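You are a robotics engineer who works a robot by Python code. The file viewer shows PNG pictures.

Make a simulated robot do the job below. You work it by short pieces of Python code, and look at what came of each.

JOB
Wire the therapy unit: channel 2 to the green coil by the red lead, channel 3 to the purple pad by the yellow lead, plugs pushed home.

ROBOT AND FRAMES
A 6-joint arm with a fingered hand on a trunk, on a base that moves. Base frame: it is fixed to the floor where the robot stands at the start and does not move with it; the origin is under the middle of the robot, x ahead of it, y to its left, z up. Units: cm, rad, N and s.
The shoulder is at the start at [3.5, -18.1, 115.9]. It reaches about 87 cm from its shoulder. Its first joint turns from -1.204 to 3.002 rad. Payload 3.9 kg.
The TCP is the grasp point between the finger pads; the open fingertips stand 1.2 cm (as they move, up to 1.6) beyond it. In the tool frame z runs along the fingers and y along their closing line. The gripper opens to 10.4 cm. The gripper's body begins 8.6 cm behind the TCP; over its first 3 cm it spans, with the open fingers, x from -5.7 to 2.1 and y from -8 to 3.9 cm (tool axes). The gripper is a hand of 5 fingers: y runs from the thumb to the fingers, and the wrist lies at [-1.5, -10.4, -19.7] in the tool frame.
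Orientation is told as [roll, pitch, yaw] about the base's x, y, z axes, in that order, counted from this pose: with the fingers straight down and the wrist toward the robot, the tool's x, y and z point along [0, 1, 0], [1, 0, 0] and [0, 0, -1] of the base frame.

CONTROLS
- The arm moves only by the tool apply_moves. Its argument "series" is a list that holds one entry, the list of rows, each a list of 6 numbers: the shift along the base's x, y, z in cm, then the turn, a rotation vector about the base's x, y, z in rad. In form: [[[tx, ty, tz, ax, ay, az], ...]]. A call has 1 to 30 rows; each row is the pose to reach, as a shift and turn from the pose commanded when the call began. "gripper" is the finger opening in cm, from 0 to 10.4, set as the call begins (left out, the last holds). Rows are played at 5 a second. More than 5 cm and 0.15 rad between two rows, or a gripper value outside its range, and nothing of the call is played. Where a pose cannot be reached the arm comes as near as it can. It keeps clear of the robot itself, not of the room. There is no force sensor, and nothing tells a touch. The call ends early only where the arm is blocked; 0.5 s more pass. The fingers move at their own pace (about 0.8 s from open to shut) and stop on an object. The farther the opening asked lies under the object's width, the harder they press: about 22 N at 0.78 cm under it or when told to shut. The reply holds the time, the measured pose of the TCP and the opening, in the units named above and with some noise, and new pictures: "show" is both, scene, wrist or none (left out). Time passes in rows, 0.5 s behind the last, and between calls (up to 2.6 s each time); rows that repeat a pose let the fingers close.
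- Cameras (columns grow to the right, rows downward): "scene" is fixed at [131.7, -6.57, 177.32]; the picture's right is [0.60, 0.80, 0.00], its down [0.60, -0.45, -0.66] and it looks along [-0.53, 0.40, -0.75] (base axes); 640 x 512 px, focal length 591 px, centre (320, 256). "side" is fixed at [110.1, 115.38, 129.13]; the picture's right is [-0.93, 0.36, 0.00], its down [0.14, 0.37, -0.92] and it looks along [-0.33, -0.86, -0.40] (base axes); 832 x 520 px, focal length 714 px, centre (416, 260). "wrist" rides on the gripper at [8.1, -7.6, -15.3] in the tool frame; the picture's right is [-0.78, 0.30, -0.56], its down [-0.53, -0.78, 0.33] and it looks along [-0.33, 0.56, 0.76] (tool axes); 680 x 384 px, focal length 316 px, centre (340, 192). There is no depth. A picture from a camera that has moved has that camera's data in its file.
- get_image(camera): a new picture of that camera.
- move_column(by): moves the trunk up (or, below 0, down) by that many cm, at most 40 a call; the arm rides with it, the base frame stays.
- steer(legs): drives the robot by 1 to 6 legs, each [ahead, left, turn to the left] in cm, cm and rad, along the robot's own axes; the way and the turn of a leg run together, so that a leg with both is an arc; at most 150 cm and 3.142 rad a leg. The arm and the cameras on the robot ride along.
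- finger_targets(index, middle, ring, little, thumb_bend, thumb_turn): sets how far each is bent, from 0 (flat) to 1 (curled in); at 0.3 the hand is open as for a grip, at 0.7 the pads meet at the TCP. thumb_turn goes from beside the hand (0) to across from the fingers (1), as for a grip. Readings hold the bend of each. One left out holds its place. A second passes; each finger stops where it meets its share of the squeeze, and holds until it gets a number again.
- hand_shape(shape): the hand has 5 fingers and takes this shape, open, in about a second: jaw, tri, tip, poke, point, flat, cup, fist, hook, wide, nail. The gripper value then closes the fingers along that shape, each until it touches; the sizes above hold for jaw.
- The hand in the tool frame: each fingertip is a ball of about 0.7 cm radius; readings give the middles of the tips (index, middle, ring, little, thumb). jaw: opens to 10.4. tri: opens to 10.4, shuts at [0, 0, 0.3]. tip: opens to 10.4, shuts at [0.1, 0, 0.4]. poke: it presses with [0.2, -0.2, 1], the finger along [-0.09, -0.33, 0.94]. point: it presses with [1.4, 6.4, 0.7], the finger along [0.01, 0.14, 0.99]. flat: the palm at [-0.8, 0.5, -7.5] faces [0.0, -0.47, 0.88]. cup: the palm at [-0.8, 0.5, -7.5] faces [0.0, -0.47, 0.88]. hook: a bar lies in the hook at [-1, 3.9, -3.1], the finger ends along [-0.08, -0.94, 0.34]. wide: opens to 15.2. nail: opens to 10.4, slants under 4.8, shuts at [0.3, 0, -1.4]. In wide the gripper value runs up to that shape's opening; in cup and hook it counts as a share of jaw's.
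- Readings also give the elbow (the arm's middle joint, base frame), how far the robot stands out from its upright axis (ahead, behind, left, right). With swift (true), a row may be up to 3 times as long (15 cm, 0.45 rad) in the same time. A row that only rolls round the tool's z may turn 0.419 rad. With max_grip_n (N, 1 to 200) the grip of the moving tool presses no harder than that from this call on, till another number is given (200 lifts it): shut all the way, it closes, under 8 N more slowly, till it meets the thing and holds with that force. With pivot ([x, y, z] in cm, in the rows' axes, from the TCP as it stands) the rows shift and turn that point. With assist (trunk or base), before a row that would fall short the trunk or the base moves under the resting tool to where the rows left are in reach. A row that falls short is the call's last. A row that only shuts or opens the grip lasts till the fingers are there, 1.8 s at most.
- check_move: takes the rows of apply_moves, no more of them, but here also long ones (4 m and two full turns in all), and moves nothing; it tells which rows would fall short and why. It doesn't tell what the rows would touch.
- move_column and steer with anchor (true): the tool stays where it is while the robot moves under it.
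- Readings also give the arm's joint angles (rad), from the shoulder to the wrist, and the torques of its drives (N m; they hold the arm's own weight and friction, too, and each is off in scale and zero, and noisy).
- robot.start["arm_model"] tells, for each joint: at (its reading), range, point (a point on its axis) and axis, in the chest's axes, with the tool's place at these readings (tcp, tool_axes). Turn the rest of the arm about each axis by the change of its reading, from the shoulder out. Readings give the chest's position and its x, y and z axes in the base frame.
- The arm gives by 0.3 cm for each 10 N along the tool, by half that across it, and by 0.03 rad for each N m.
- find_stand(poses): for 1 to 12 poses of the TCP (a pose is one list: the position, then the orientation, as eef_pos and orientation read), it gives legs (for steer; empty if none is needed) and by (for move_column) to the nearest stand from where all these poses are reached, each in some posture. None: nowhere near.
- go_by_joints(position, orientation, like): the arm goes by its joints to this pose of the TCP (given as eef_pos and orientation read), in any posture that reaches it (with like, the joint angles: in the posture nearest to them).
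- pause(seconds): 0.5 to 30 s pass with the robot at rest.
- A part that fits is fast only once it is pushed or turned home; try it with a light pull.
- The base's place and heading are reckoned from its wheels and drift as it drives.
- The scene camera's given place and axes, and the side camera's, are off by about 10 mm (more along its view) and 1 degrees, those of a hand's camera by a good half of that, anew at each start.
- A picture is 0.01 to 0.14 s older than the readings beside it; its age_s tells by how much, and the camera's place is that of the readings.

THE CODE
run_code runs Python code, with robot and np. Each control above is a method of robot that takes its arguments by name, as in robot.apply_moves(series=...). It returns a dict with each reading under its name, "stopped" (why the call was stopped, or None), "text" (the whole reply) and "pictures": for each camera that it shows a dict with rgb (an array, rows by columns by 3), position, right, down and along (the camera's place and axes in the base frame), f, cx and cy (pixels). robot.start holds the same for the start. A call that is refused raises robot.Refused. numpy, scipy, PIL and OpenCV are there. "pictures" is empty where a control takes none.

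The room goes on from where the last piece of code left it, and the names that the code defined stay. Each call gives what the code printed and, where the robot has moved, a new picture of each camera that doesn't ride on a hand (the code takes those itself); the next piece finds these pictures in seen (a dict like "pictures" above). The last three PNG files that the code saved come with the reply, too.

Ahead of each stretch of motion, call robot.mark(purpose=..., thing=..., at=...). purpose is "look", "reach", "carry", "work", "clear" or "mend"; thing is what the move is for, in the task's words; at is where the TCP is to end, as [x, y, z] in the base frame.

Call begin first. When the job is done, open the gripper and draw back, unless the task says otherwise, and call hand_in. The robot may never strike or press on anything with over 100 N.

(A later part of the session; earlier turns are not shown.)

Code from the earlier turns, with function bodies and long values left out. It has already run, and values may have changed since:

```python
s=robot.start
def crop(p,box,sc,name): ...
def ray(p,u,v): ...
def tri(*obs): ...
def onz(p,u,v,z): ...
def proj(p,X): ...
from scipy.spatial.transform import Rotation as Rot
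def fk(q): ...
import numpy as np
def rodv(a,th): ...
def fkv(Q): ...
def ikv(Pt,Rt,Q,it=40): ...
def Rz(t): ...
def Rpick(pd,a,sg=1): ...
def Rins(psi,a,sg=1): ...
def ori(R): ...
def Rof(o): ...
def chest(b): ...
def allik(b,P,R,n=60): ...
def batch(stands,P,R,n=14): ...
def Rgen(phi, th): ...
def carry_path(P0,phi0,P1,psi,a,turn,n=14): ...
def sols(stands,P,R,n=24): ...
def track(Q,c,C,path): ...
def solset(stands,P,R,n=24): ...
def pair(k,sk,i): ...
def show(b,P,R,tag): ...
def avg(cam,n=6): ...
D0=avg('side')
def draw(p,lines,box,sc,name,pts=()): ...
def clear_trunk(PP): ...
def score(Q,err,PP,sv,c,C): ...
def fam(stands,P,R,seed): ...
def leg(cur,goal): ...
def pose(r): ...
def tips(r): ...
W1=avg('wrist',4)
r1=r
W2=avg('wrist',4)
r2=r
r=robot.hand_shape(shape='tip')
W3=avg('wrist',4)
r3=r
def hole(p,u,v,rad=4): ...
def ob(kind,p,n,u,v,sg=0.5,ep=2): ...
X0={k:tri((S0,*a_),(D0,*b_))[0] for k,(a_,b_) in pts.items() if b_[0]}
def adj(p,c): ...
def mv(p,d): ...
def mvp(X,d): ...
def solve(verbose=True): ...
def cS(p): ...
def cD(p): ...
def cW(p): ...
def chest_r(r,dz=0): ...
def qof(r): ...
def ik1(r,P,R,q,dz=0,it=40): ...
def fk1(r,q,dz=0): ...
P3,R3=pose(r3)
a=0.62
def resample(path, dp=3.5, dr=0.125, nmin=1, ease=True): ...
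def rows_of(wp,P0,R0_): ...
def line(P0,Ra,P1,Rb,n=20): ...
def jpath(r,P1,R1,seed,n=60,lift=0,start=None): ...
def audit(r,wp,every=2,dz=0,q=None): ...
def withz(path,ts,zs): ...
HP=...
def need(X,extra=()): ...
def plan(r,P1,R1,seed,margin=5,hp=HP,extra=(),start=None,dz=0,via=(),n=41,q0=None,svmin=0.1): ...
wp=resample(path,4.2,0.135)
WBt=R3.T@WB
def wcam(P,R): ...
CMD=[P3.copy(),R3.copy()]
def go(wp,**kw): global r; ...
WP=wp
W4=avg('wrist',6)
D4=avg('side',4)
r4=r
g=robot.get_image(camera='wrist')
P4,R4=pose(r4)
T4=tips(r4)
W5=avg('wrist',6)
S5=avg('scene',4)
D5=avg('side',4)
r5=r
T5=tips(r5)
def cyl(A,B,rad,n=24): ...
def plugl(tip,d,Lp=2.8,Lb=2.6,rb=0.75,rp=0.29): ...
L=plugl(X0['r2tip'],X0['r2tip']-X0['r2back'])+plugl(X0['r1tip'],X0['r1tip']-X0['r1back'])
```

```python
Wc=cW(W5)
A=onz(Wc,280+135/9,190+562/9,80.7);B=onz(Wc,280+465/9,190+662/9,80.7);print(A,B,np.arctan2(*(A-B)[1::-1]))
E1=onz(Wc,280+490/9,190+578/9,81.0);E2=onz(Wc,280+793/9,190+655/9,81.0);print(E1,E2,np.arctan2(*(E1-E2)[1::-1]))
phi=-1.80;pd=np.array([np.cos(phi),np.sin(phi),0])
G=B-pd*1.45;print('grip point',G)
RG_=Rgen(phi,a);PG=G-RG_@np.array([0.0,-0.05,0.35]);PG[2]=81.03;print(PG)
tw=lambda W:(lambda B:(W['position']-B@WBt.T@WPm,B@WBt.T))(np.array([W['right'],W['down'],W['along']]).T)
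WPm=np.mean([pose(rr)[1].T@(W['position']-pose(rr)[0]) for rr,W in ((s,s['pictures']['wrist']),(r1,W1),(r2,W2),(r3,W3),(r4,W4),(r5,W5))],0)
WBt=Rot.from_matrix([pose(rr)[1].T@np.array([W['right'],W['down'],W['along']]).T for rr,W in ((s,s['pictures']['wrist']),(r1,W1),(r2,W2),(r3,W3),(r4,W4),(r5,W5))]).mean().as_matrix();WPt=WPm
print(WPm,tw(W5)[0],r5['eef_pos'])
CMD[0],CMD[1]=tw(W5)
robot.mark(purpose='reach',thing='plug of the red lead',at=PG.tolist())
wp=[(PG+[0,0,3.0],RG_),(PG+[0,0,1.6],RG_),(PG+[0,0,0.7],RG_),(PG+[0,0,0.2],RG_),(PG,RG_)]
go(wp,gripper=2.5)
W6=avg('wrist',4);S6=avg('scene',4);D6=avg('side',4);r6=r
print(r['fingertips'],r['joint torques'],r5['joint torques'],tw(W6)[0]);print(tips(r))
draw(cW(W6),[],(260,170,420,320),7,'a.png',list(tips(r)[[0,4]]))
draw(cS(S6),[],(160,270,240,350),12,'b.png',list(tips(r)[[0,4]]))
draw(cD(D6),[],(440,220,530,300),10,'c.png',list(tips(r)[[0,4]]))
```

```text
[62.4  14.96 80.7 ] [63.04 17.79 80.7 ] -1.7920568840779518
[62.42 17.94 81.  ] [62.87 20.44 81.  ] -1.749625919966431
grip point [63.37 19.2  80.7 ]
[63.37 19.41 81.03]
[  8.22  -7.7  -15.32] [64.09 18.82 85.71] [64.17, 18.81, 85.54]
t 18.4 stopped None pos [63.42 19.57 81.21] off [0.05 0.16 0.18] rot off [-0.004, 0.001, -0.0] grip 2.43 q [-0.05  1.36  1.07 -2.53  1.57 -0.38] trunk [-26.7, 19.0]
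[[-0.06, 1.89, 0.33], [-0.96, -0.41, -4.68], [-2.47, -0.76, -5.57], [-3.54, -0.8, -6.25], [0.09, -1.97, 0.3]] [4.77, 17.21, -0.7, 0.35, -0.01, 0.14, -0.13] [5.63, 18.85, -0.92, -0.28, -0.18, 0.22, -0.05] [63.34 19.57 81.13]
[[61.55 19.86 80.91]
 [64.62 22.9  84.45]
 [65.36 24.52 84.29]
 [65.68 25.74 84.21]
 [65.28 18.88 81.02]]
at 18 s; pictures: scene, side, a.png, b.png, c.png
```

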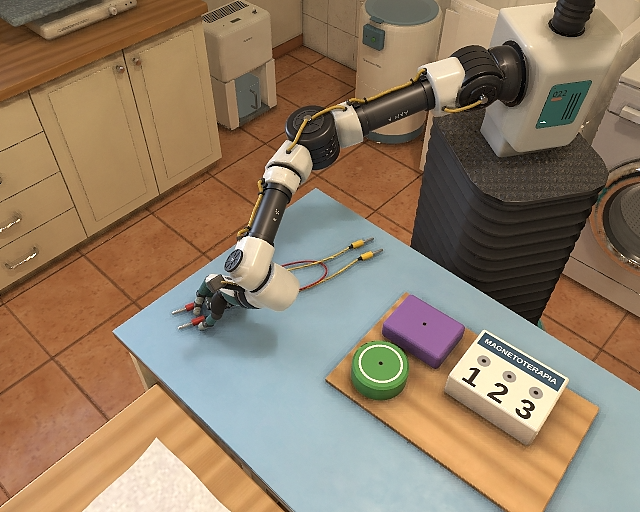

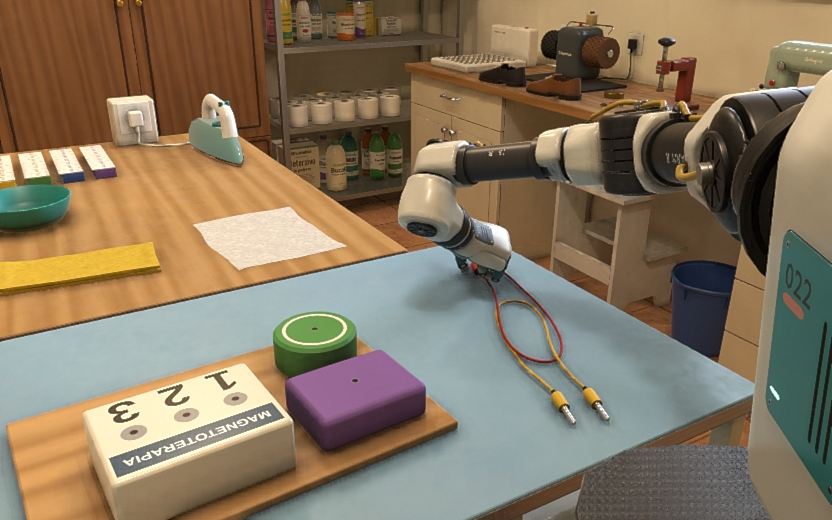

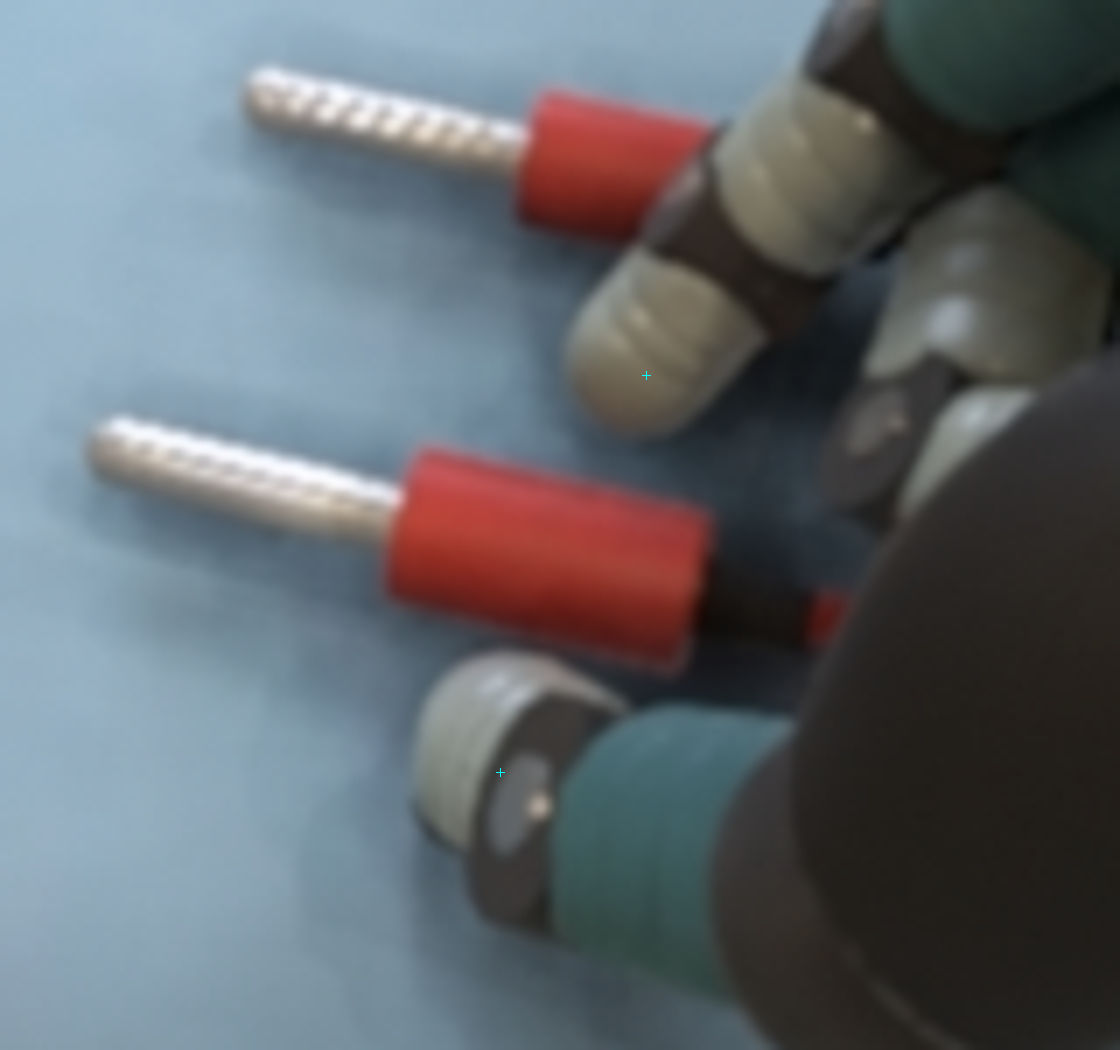

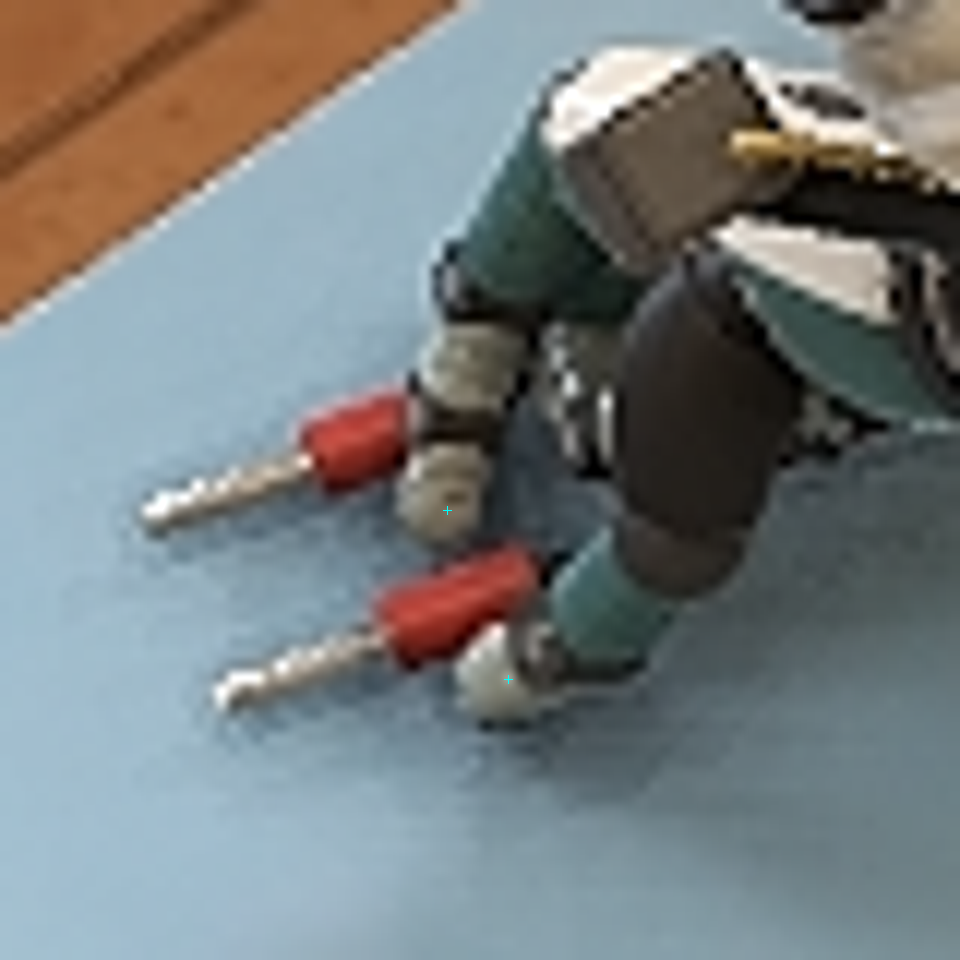

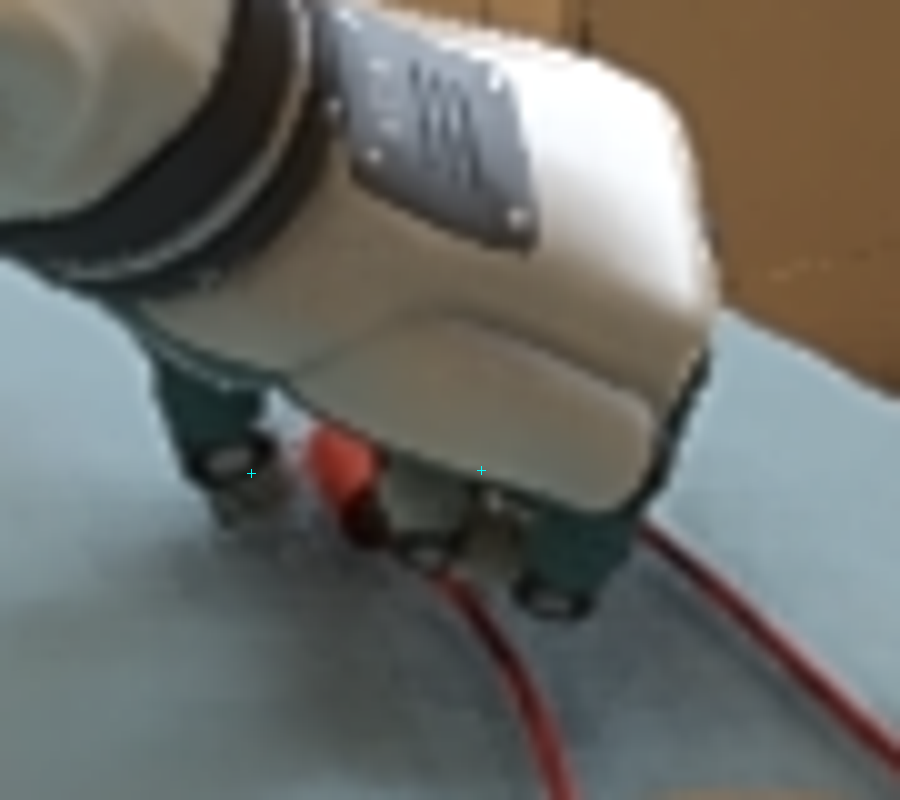

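```python
ob('W',W6,'r1tip',260+243/7,170+95/7,0.6);ob('W',W6,'r2tip',260+87/7,170+442/7,0.6)
X0['r2f']=B.copy();X0['r2r']=B-pd*2.6
ob('W',W6,'r2f',260+407/7,170+523/7,0.5);ob('W',W6,'r2r',260+695/7,170+594/7,0.5)
ob('W',W5,'r2f',280+467/9,190+660/9,0.6)
ob('S',S6,'r2f',160+393/12,270+635/12,0.5);ob('S',S6,'r2r',160+528/12,270+580/12,0.7)
T6=tips(r6);ob('S',S6,T6[0],160+440/12,270+502/12,0.6);ob('S',S6,T6[4],160+500/12,270+678/12,0.7)
solve()
print(robot.get_image(camera='wrist')['pictures']['wrist']['position'],W6['position'])
```

```text
S [0.2118, -0.0146, -0.3682, 0.009, 0.0129, 0.0027]
D [0.0399, 0.3545, 0.3174, 0.0029, -0.0037, -0.0055]
W [-0.1693, 0.1545, 0.1942, -0.0041, -0.0031, 0.0044]
d0 [1.1671, 1.5324, -0.0023]
d1 [1.2352, 0.1976, -0.0076]
LA [102.6   58.32  87.09] [0.05 0.08 0.08]
LB [103.35  55.23  87.08] [0.05 0.08 0.08]
LC [117.77  61.78  87.1 ] [0.08 0.1  0.08]
LD [118.46  58.73  87.08] [0.08 0.1  0.08]
boardA [89.55 30.89 81.02] [0.16 0.15 0.13]
boardB [83.62 57.12 81.02] [0.14 0.19 0.12]
boardC [123.98  66.37  81.03] [0.12 0.13 0.12]
boardD [130.08  40.14  81.03] [0.16 0.25 0.13]
c1 [106.62  53.31  87.11] [0.05 0.08 0.07]
c2 [111.49  54.44  87.1 ] [0.06 0.09 0.08]
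c3 [116.34  55.58  87.11] [0.07 0.1  0.08]
green [95.15 39.11 85.62] [0.05 0.09 0.08]
purple [93.62 51.71 85.34] [0.04 0.06 0.07]
r1back [59.83 21.5  80.82] [0.2  0.22 0.11]
r1tip [58.49 15.73 80.66] [0.17 0.08 0.23]
r2back [63.8  20.67 80.82] [0.19 0.21 0.11]
r2f [62.98 17.85 80.58] [0.15 0.05 0.3 ]
r2r [63.38 20.38 80.39] [0.26 0.05 0.54]
r2tip [62.38 14.92 80.6 ] [0.13 0.09 0.24]
tabA [54.34  4.38 79.68] [0.17 0.16 0.16]
tabB [45.27 63.06 79.68] [0.19 0.19 0.16]
y1back [66.47 56.2  80.82] [0.15 0.17 0.11]
y1tip [67.35 62.07 80.67] [0.15 0.17 0.16]
y2back [70.37 55.56 80.82] [0.15 0.17 0.11]
y2tip [71.32 61.39 80.67] [0.15 0.17 0.16]
res W [97.42 70.16 93.56] 2 [ 3.95 -2.38]
res W boardA 1 [ 2.66 -0.74]
res W [62.11 19.03 85.19] 2 [-0.63  2.9 ]
[71.34 20.06 98.37] [71.34 20.06 98.37]
at 18 s; pictures: none, as the robot has not moved
```

```python
PG2=PG+[-0.04,-0.12,-0.2]
go([(PG2,RG_)]);print(r['joint torques'],r['fingertips'])
go([(PG2,RG_)]*2,gripper=0,max_grip_n=25)
print(r['fingertips'],r['joint torques'],r['bend'])
W7=avg('wrist',4);r7=r
draw(cW(W7),[],(260,170,420,320),7,'a.png',list(tips(r)[[0,4]]))
```

```text
t 18.9 stopped None pos [63.35 19.38 81.19] off [0.02 0.09 0.36] rot off [-0.006, 0.001, 0.001] grip 2.64 q [-0.04  1.35  1.06 -2.55  1.57 -0.39] trunk [-26.7, 19.0]
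[4.16, 15.35, -1.14, 0.5, 0.16, -0.2, -0.25] [[-0.06, 1.89, 0.33], [-0.96, -0.41, -4.68], [-2.47, -0.76, -5.57], [-3.54, -0.8, -6.25], [0.09, -1.97, 0.3]]
t 19.8 stopped None pos [63.28 19.37 81.22] off [-0.05  0.08  0.39] rot off [-0.007, 0.009, -0.002] grip 0.61 q [-0.04  1.35  1.06 -2.56  1.57 -0.4 ] trunk [-26.7, 19.0]
[[0.14, 1.22, 0.47], [-0.96, -0.41, -4.68], [-2.47, -0.76, -5.57], [-3.54, -0.8, -6.25], [0.09, -1.3, 0.23]] [4.52, 14.64, -0.67, 1.55, 0.6, -0.26, -0.24] [0.64, 0.93, 0.95, 0.96, 0.66, 1.0]
at 20 s; pictures: scene, side, a.png
```

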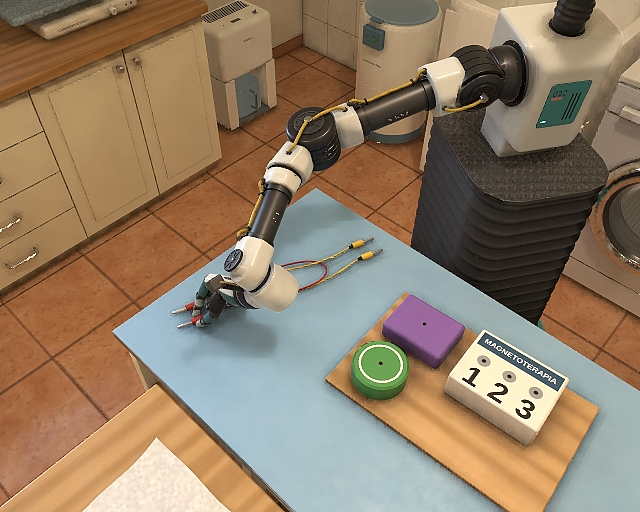

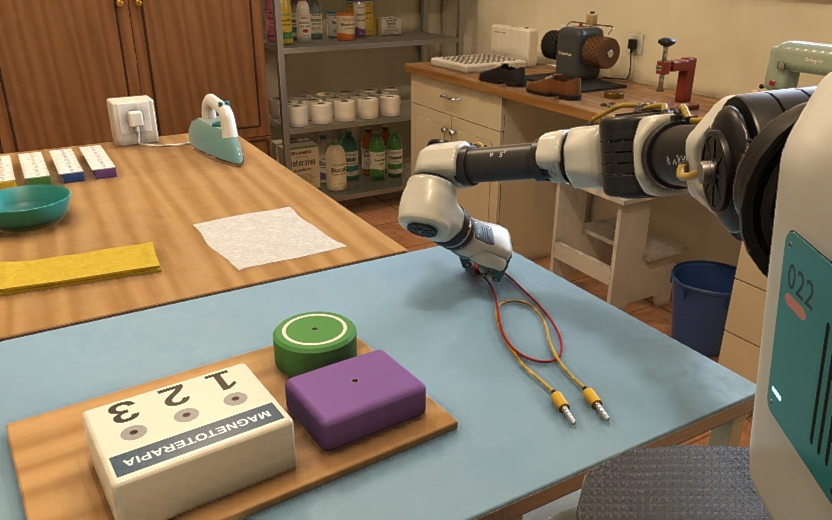

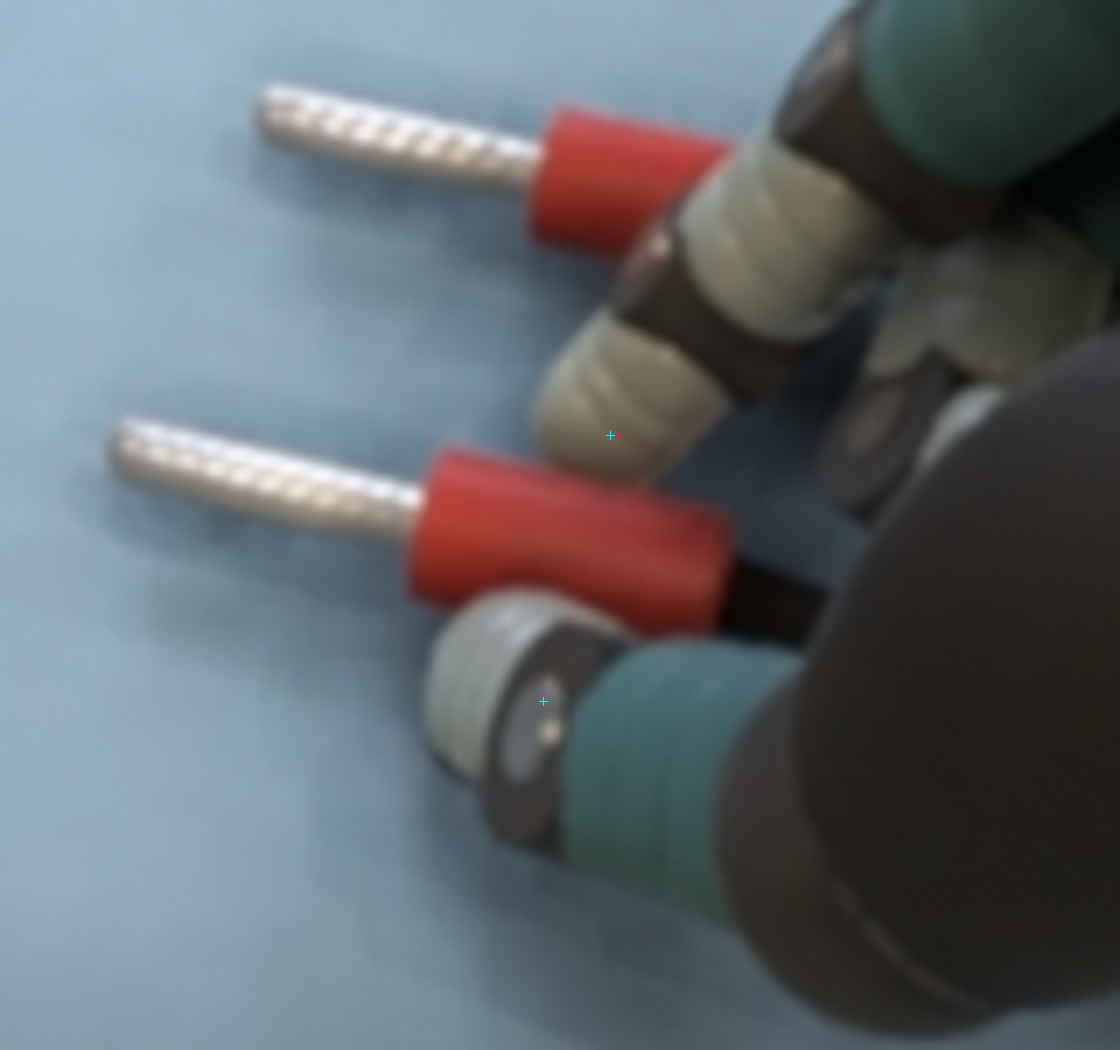

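```python
robot.mark(purpose='carry',thing='plug of the red lead to the green coil',at=[95.1,39.1,91.5])
go([(PG2+[0,0,z],RG_) for z in (0.6,1.3,2.1,3.0,3.8)])
print(r['fingertips'],r['joint torques'])
W8=avg('wrist',4);r8=r;S8=avg('scene',4)
draw(cW(W8),[],(260,170,420,320),7,'a.png',list(tips(r)[[0,4]]))
draw(cS(S8),[],(160,260,240,340),12,'b.png',list(tips(r)[[0,4]]))
for dz in (3,6,9,12,15):
    for psi in (-0.7,-0.45,-0.2,0.0):
        q,inf=ik1(r,X0['green']+[0,0,1.7],Rins(psi,a),[-0.2,1.2,1.4,-0.9,0.9,0.4],dz);print(dz,psi,q,{k:np.round(v,2).tolist() for k,v in inf.items()})
```

```text
t 21.3 stopped None pos [63.29 19.39 84.52] off [-0.04  0.1  -0.11] rot off [-0.003, 0.004, 0.002] grip 0.64 q [-0.17  1.49  1.1  -2.36  1.55 -0.34] trunk [-26.7, 19.0]
[[0.08, 0.94, 0.41], [-0.73, -0.28, -5.76], [-2.55, -0.62, -6.49], [-3.67, -0.54, -7.0], [0.1, -1.33, 0.34]] [5.91, 18.62, -0.89, -0.67, -0.37, 0.42, -0.09]
3 -0.7 [-0.55  1.3   1.59 -0.32  0.38  0.22] {'err': 10.25, 'lim': 0.6, 'sv': 0.02, 'trunk': 24.0, 'elb': [54.43, 54.24, 109.98]}
3 -0.45 [-0.7   1.51  1.55  0.1   0.62 -0.17] {'err': 6.2, 'lim': 0.45, 'sv': 0.05, 'trunk': 26.8, 'elb': [57.23, 51.71, 115.24]}
3 -0.2 [-0.12  1.18  1.17 -0.69  1.23  0.18] {'err': 0.0, 'lim': 0.77, 'sv': 0.13, 'trunk': 21.6, 'elb': [57.86, 54.13, 105.81]}
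3 0.0 [ 0.22  1.04  0.91 -1.01  1.62  0.14] {'err': 0.0, 'lim': 0.39, 'sv': 0.17, 'trunk': 19.2, 'elb': [63.08, 54.01, 102.53]}
6 -0.7 [-0.67  1.36  1.68  0.1   0.31 -0.17] {'err': 7.22, 'lim': 0.48, 'sv': 0.01, 'trunk': 24.9, 'elb': [54.5, 53.71, 114.68]}
6 -0.45 [-0.48  1.3   1.43 -0.28  0.77  0.01] {'err': 0.0, 'lim': 0.68, 'sv': 0.04, 'trunk': 23.8, 'elb': [55.0, 54.04, 112.62]}
6 -0.2 [-0.03  1.08  1.09 -0.81  1.29  0.16] {'err': 0.0, 'lim': 0.72, 'sv': 0.17, 'trunk': 19.7, 'elb': [59.14, 55.15, 105.85]}
6 0.0 [ 0.26  0.98  0.83 -1.09  1.64  0.07] {'err': 0.0, 'lim': 0.36, 'sv': 0.18, 'trunk': 18.0, 'elb': [64.36, 54.6, 104.08]}
9 -0.7 [-0.57  1.25  1.61 -0.03  0.39 -0.15] {'err': 0.0, 'lim': 0.58, 'sv': 0.02, 'trunk': 23.1, 'elb': [53.51, 55.26, 114.65]}
9 -0.45 [-0.27  1.1   1.29 -0.6   0.88  0.15] {'err': 0.0, 'lim': 0.88, 'sv': 0.16, 'trunk': 20.2, 'elb': [55.73, 56.32, 109.71]}
9 -0.2 [ 0.04  0.99  0.99 -0.9   1.34  0.12] {'err': 0.0, 'lim': 0.67, 'sv': 0.19, 'trunk': 18.0, 'elb': [60.6, 56.04, 106.59]}
9 0.0 [ 0.31  0.92  0.72 -1.16  1.66 -0.  ] {'err': 0.0, 'lim': 0.34, 'sv': 0.17, 'trunk': 17.0, 'elb': [65.91, 55.11, 105.89]}
12 -0.7 [-0.37  1.03  1.43 -0.53  0.54  0.16] {'err': 0.0, 'lim': 0.78, 'sv': 0.15, 'trunk': 19.0, 'elb': [54.06, 58.24, 111.33]}
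12 -0.45 [-0.17  0.99  1.18 -0.74  0.96  0.15] {'err': 0.0, 'lim': 0.98, 'sv': 0.21, 'trunk': 17.9, 'elb': [57.13, 57.73, 109.45]}
12 -0.2 [ 0.1   0.92  0.88 -0.98  1.38  0.06] {'err': 0.0, 'lim': 0.63, 'sv': 0.2, 'trunk': 16.6, 'elb': [62.28, 56.81, 107.78]}
12 0.0 [ 0.37  0.87  0.59 -1.24  1.69 -0.09] {'err': 0.0, 'lim': 0.32, 'sv': 0.15, 'trunk': 16.0, 'elb': [67.82, 55.46, 108.06]}
15 -0.7 [-0.27  0.92  1.31 -0.68  0.62  0.18] {'err': 0.0, 'lim': 0.88, 'sv': 0.23, 'trunk': 16.7, 'elb': [55.42, 59.96, 111.0]}
15 -0.45 [-0.09  0.9   1.07 -0.83  1.02  0.12] {'err': 0.0, 'lim': 0.99, 'sv': 0.23, 'trunk': 16.1, 'elb': [58.8, 58.87, 110.01]}
15 -0.2 [ 0.17  0.85  0.75 -1.06  1.42 -0.01] {'err': 0.0, 'lim': 0.59, 'sv': 0.19, 'trunk': 15.4, 'elb': [64.27, 57.41, 109.39]}
15 0.0 [ 0.47  0.82  0.4  -1.35  1.71 -0.22] {'err': 0.0, 'lim': 0.3, 'sv': 0.11, 'trunk': 15.3, 'elb': [70.4, 55.5, 110.84]}
at 21 s; pictures: scene, side, a.png, b.png
```

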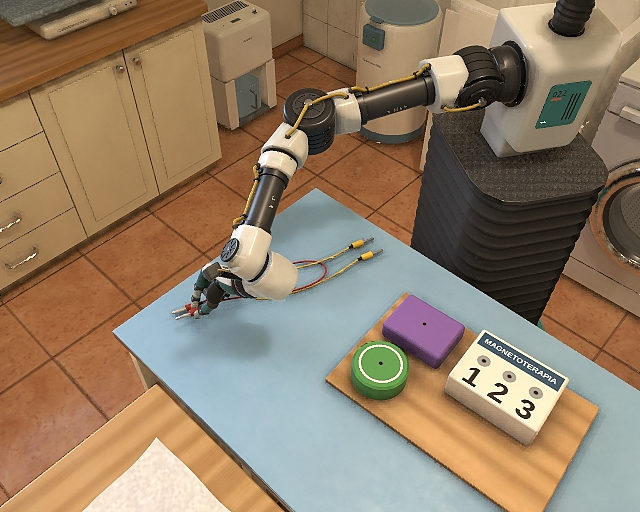

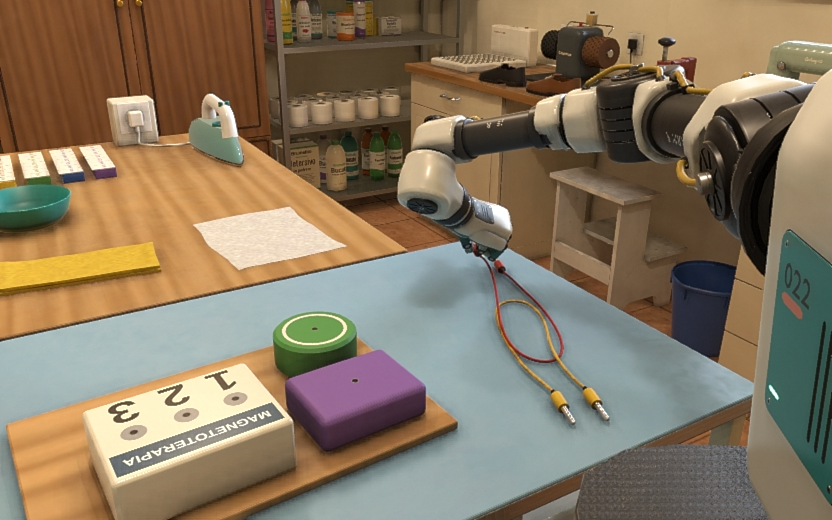

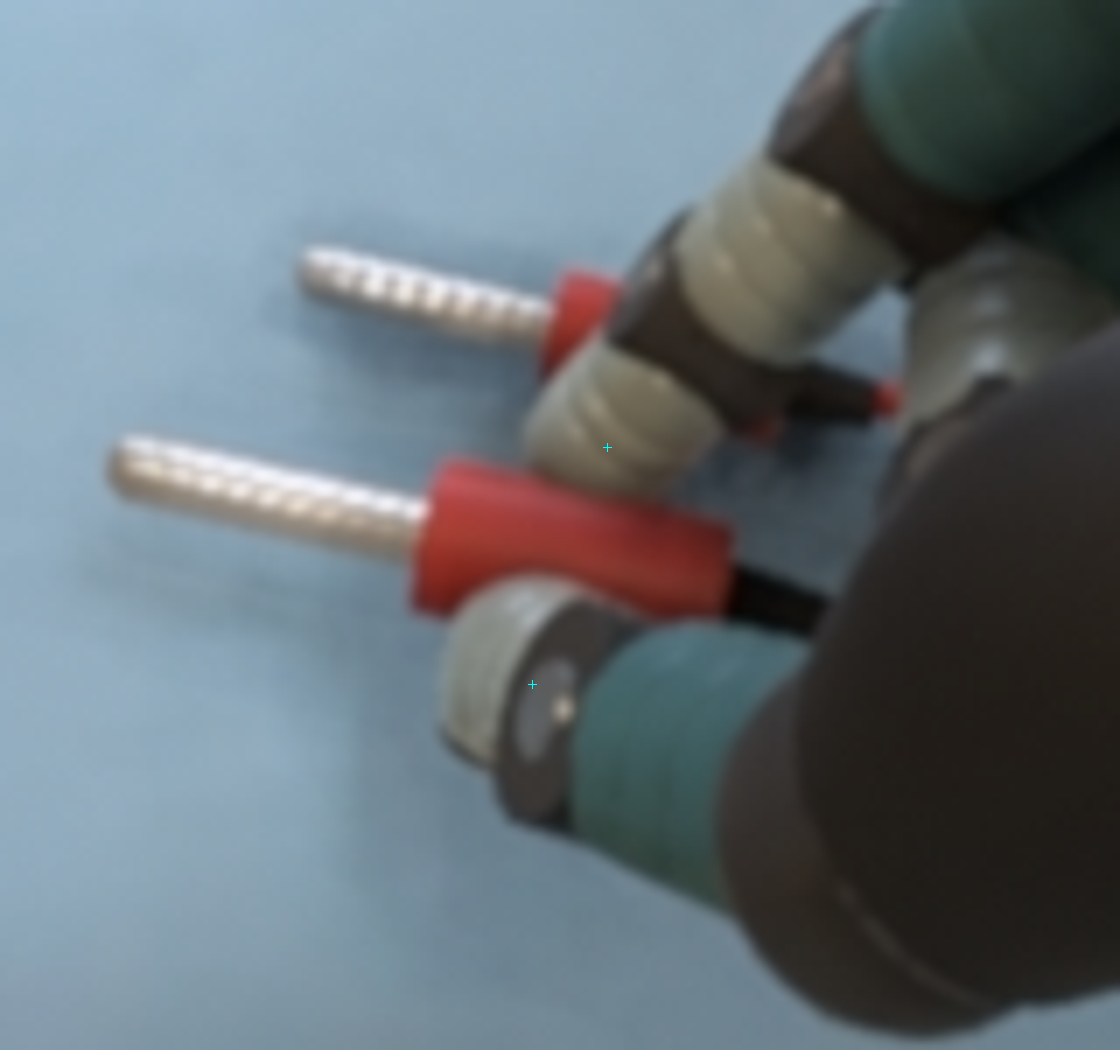

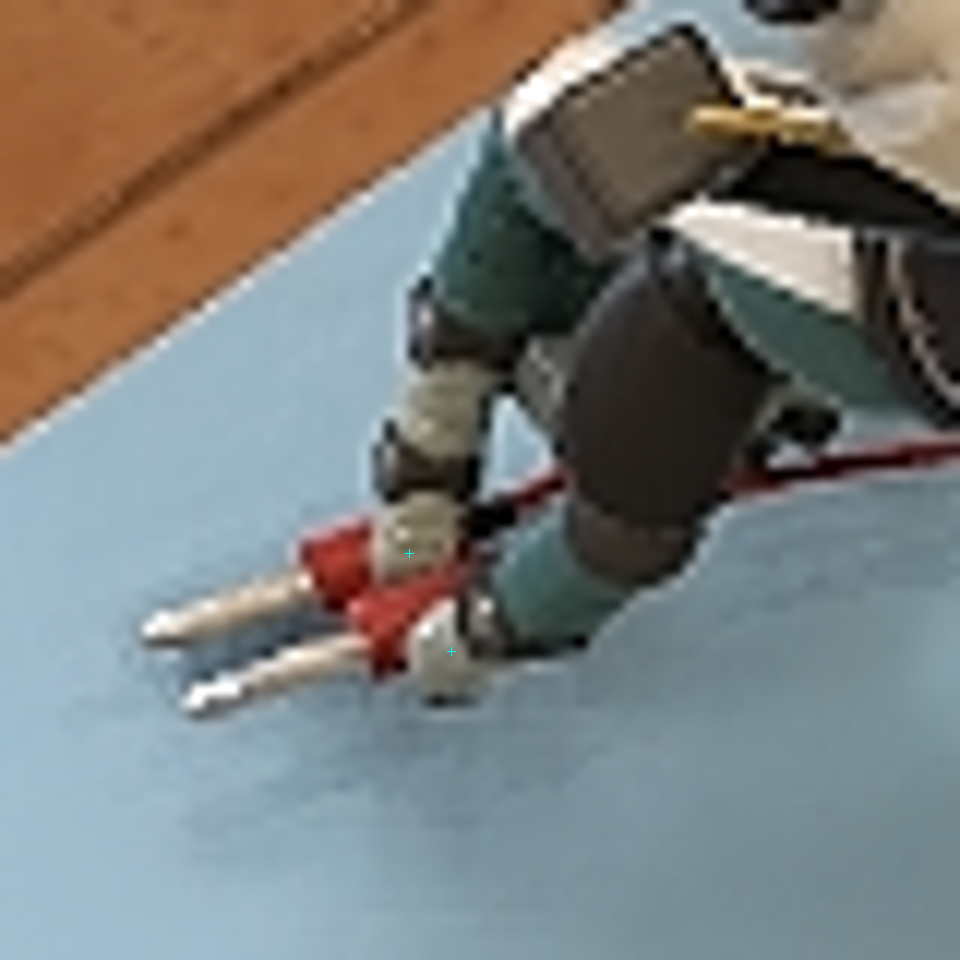

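```python
r=robot.move_column(by=6);print(r['text'])
W9=avg('wrist',2);CMD[0],CMD[1]=tw(W9);print(CMD[0])
pt=np.array([np.cos(a),0,np.sin(a)])
TIP=np.array([0.09,-0.15,0.38])+pt*4.4
HPP=np.vstack([HP,TIP])
psi=-0.15;RI=Rins(psi,a);PH=X0['green']+[0,0,1.6]-RI@TIP;print(PH)
path=plan(r,PH,RI,[0,1.1,1.1,-0.8,1.3,0.15],margin=4,hp=HPP,start=tuple(CMD));wp=resample(path,3.0,0.11);audit(r,wp)
print([np.round(R@pt,2).tolist() for P,R in wp[::3]])
print(robot.check_move(series=[rows_of(wp,*CMD)])['text'])
```

```text
t: 22.6
eef_pos: [63.32, 19.37, 90.51]
orientation: [0.624, 0.009, 2.911]
grip_width: 0.65
shape: tip
bend: [0.67, 1.0, 1.0, 1.0, 0.66, 1.0]
fingertips: [[0.08, 0.94, 0.41], [-0.73, -0.29, -5.91], [-2.54, -0.44, -6.48], [-3.67, -0.5, -6.96], [0.1, -1.33, 0.34]]
joint angles: [-0.056, 1.391, 0.0, 1.082, -2.52, 1.621, -0.414]
joint torques: [5.41, 20.04, -0.87, 1.08, -0.23, 0.24, -0.04]
elbow: [57.85, 52.13, 116.39]
trunk travel left (down, up): [-32.7, 13.0]
robot x, y, heading: [74.9, 99.68, -0.427]
stands out: [36.1, 32.0, 29.1, 79.9]
chest position: [72.88, 100.39, 122.35]
chest axes: [[0.9091, -0.4142, -0.0451], [0.4148, 0.9099, 0.0049], [0.0389, -0.0232, 0.999]]
[63.21 19.38 90.44]
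[94.92 39.29 91.91]
goal [-0.01  1.12  1.09 -0.84  1.36  0.23] {'err': 0.0, 'lim': 0.64, 'sv': 0.16, 'trunk': 20.5, 'elb': [58.7, 54.53, 107.69]}
min clearance [ 8.75  8.61  8.76  9.11  9.32  9.24  9.53 10.2   8.32  4.22  1.52]
0 [63.97 19.81 90.47] q [-0.03  1.38  1.07 -2.51  1.63 -0.41] dq 0.03 err 0.00 sv 0.13 trunk 25.2 elbz 116 camz 108
2 [67.36 21.8  90.82] q [ 0.02  1.39  1.08 -2.34  1.67 -0.35] dq 0.09 err 0.00 sv 0.12 trunk 25.5 elbz 116 camz 109
4 [70.88 23.99 91.45] q [ 0.07  1.4   1.08 -2.16  1.71 -0.28] dq 0.09 err 0.00 sv 0.11 trunk 25.6 elbz 117 camz 110
6 [74.32 26.08 92.11] q [ 0.11  1.4   1.06 -1.97  1.73 -0.2 ] dq 0.09 err 0.00 sv 0.10 trunk 25.6 elbz 117 camz 110
8 [77.92 28.16 92.64] q [ 0.14  1.38  1.04 -1.8   1.73 -0.12] dq 0.09 err 0.00 sv 0.10 trunk 25.4 elbz 116 camz 110
10 [81.62 30.36 93.28] q [ 0.16  1.35  1.04 -1.63  1.71 -0.03] dq 0.09 err 0.00 sv 0.10 trunk 25.0 elbz 115 camz 108
12 [85.07 32.52 94.38] q [ 0.15  1.33  1.04 -1.44  1.68  0.06] dq 0.10 err 0.00 sv 0.10 trunk 24.6 elbz 115 camz 107
14 [88.19 34.48 95.44] q [ 0.13  1.31  1.04 -1.24  1.63  0.13] dq 0.10 err 0.00 sv 0.10 trunk 24.2 elbz 114 camz 105
16 [91.08 36.32 95.35] q [ 0.09  1.26  1.05 -1.06  1.55  0.18] dq 0.09 err 0.00 sv 0.11 trunk 23.2 elbz 112 camz 102
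18 [93.67 38.19 93.53] q [ 0.03  1.18  1.08 -0.91  1.44  0.22] dq 0.07 err 0.00 sv 0.14 trunk 21.7 elbz 110 camz 97
20 [94.92 39.29 91.91] q [-0.01  1.12  1.09 -0.84  1.36  0.23] dq 0.03 err 0.00 sv 0.16 trunk 20.5 elbz 108 camz 94
[[-0.24, -0.97, -0.01], [-0.35, -0.92, -0.17], [-0.41, -0.83, -0.38], [-0.41, -0.7, -0.59], [-0.34, -0.52, -0.78], [-0.21, -0.31, -0.93], [-0.06, -0.09, -0.99]]
every row is in reach
fingertips at the last pose, as now bent (base frame): [[95.5, 40.2, 91.8], [90.7, 39.5, 96.1], [91.2, 39.3, 97.9], [91.4, 39.2, 99.1], [95.0, 37.9, 91.8]]
at 23 s; pictures: scene, side
```

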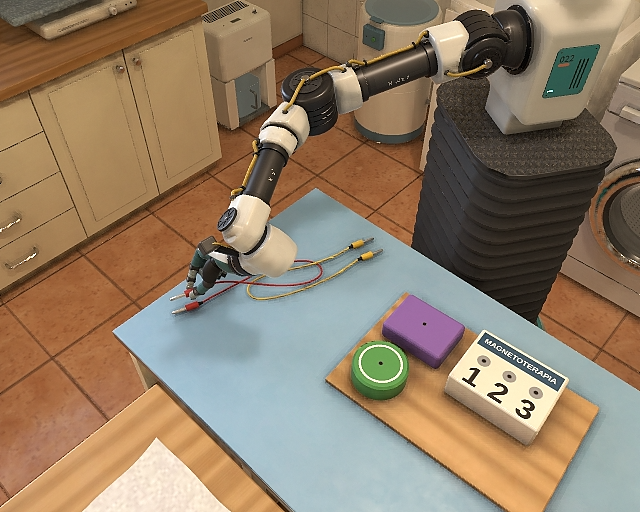

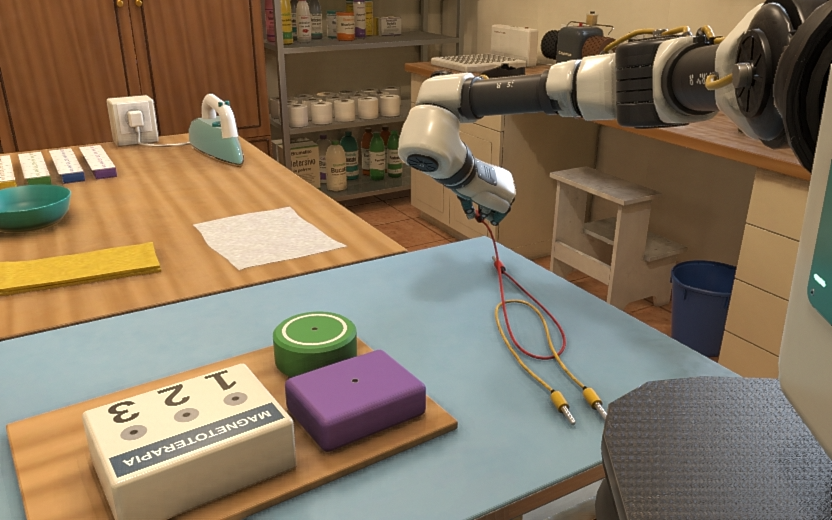

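```python
robot.mark(purpose='carry',thing='plug of the red lead to the green coil',at=PH.tolist())
go(wp)
def snap(n=4):
    global W,S,D
    W=avg('wrist',n);S=avg('scene',n);D=avg('side',n);return W,S,D
def views(C,lines=(),ptsl=(),hw=(70,28,42)):
    ims=[]
    for p,h in zip((cW(W),cS(S),cD(D)),hw):
        u,v=proj(p,C);sc=int(round(420/h));box=(int(u-h),int(v-h),int(u-h)+2*h,int(v-h)+2*h)
        nm='w.png' if not ims else ('s.png' if len(ims)==1 else 'd.png')
        draw(p,lines,box,sc,nm,ptsl);ims.append(nm);print(nm,'origin',box[:2],'scale',sc)
snap();W10,S10,D10=W,S,D;r10=r
print(r['fingertips'],tw(W)[0])
views(X0['green']+[0,0,3.5],(),[X0['green']])
```

```text
t 27.2 stopped None pos [95.   39.19 92.1 ] off [ 0.08 -0.1   0.19] rot off [0.007, -0.001, 0.006] grip 0.68 q [-0.02  1.13  1.1  -0.82  1.37  0.23] trunk [-32.7, 13.0]
[[0.08, 0.94, 0.41], [-0.73, -0.29, -5.91], [-2.54, -0.44, -6.48], [-3.67, -0.5, -6.96], [0.22, -1.23, 0.31]] [95.02 39.32 92.06]
w.png origin (227, 169) scale 6
s.png origin (354, 324) scale 15
d.png origin (271, 261) scale 10
at 27 s; pictures: scene, side, w.png, s.png, d.png
```

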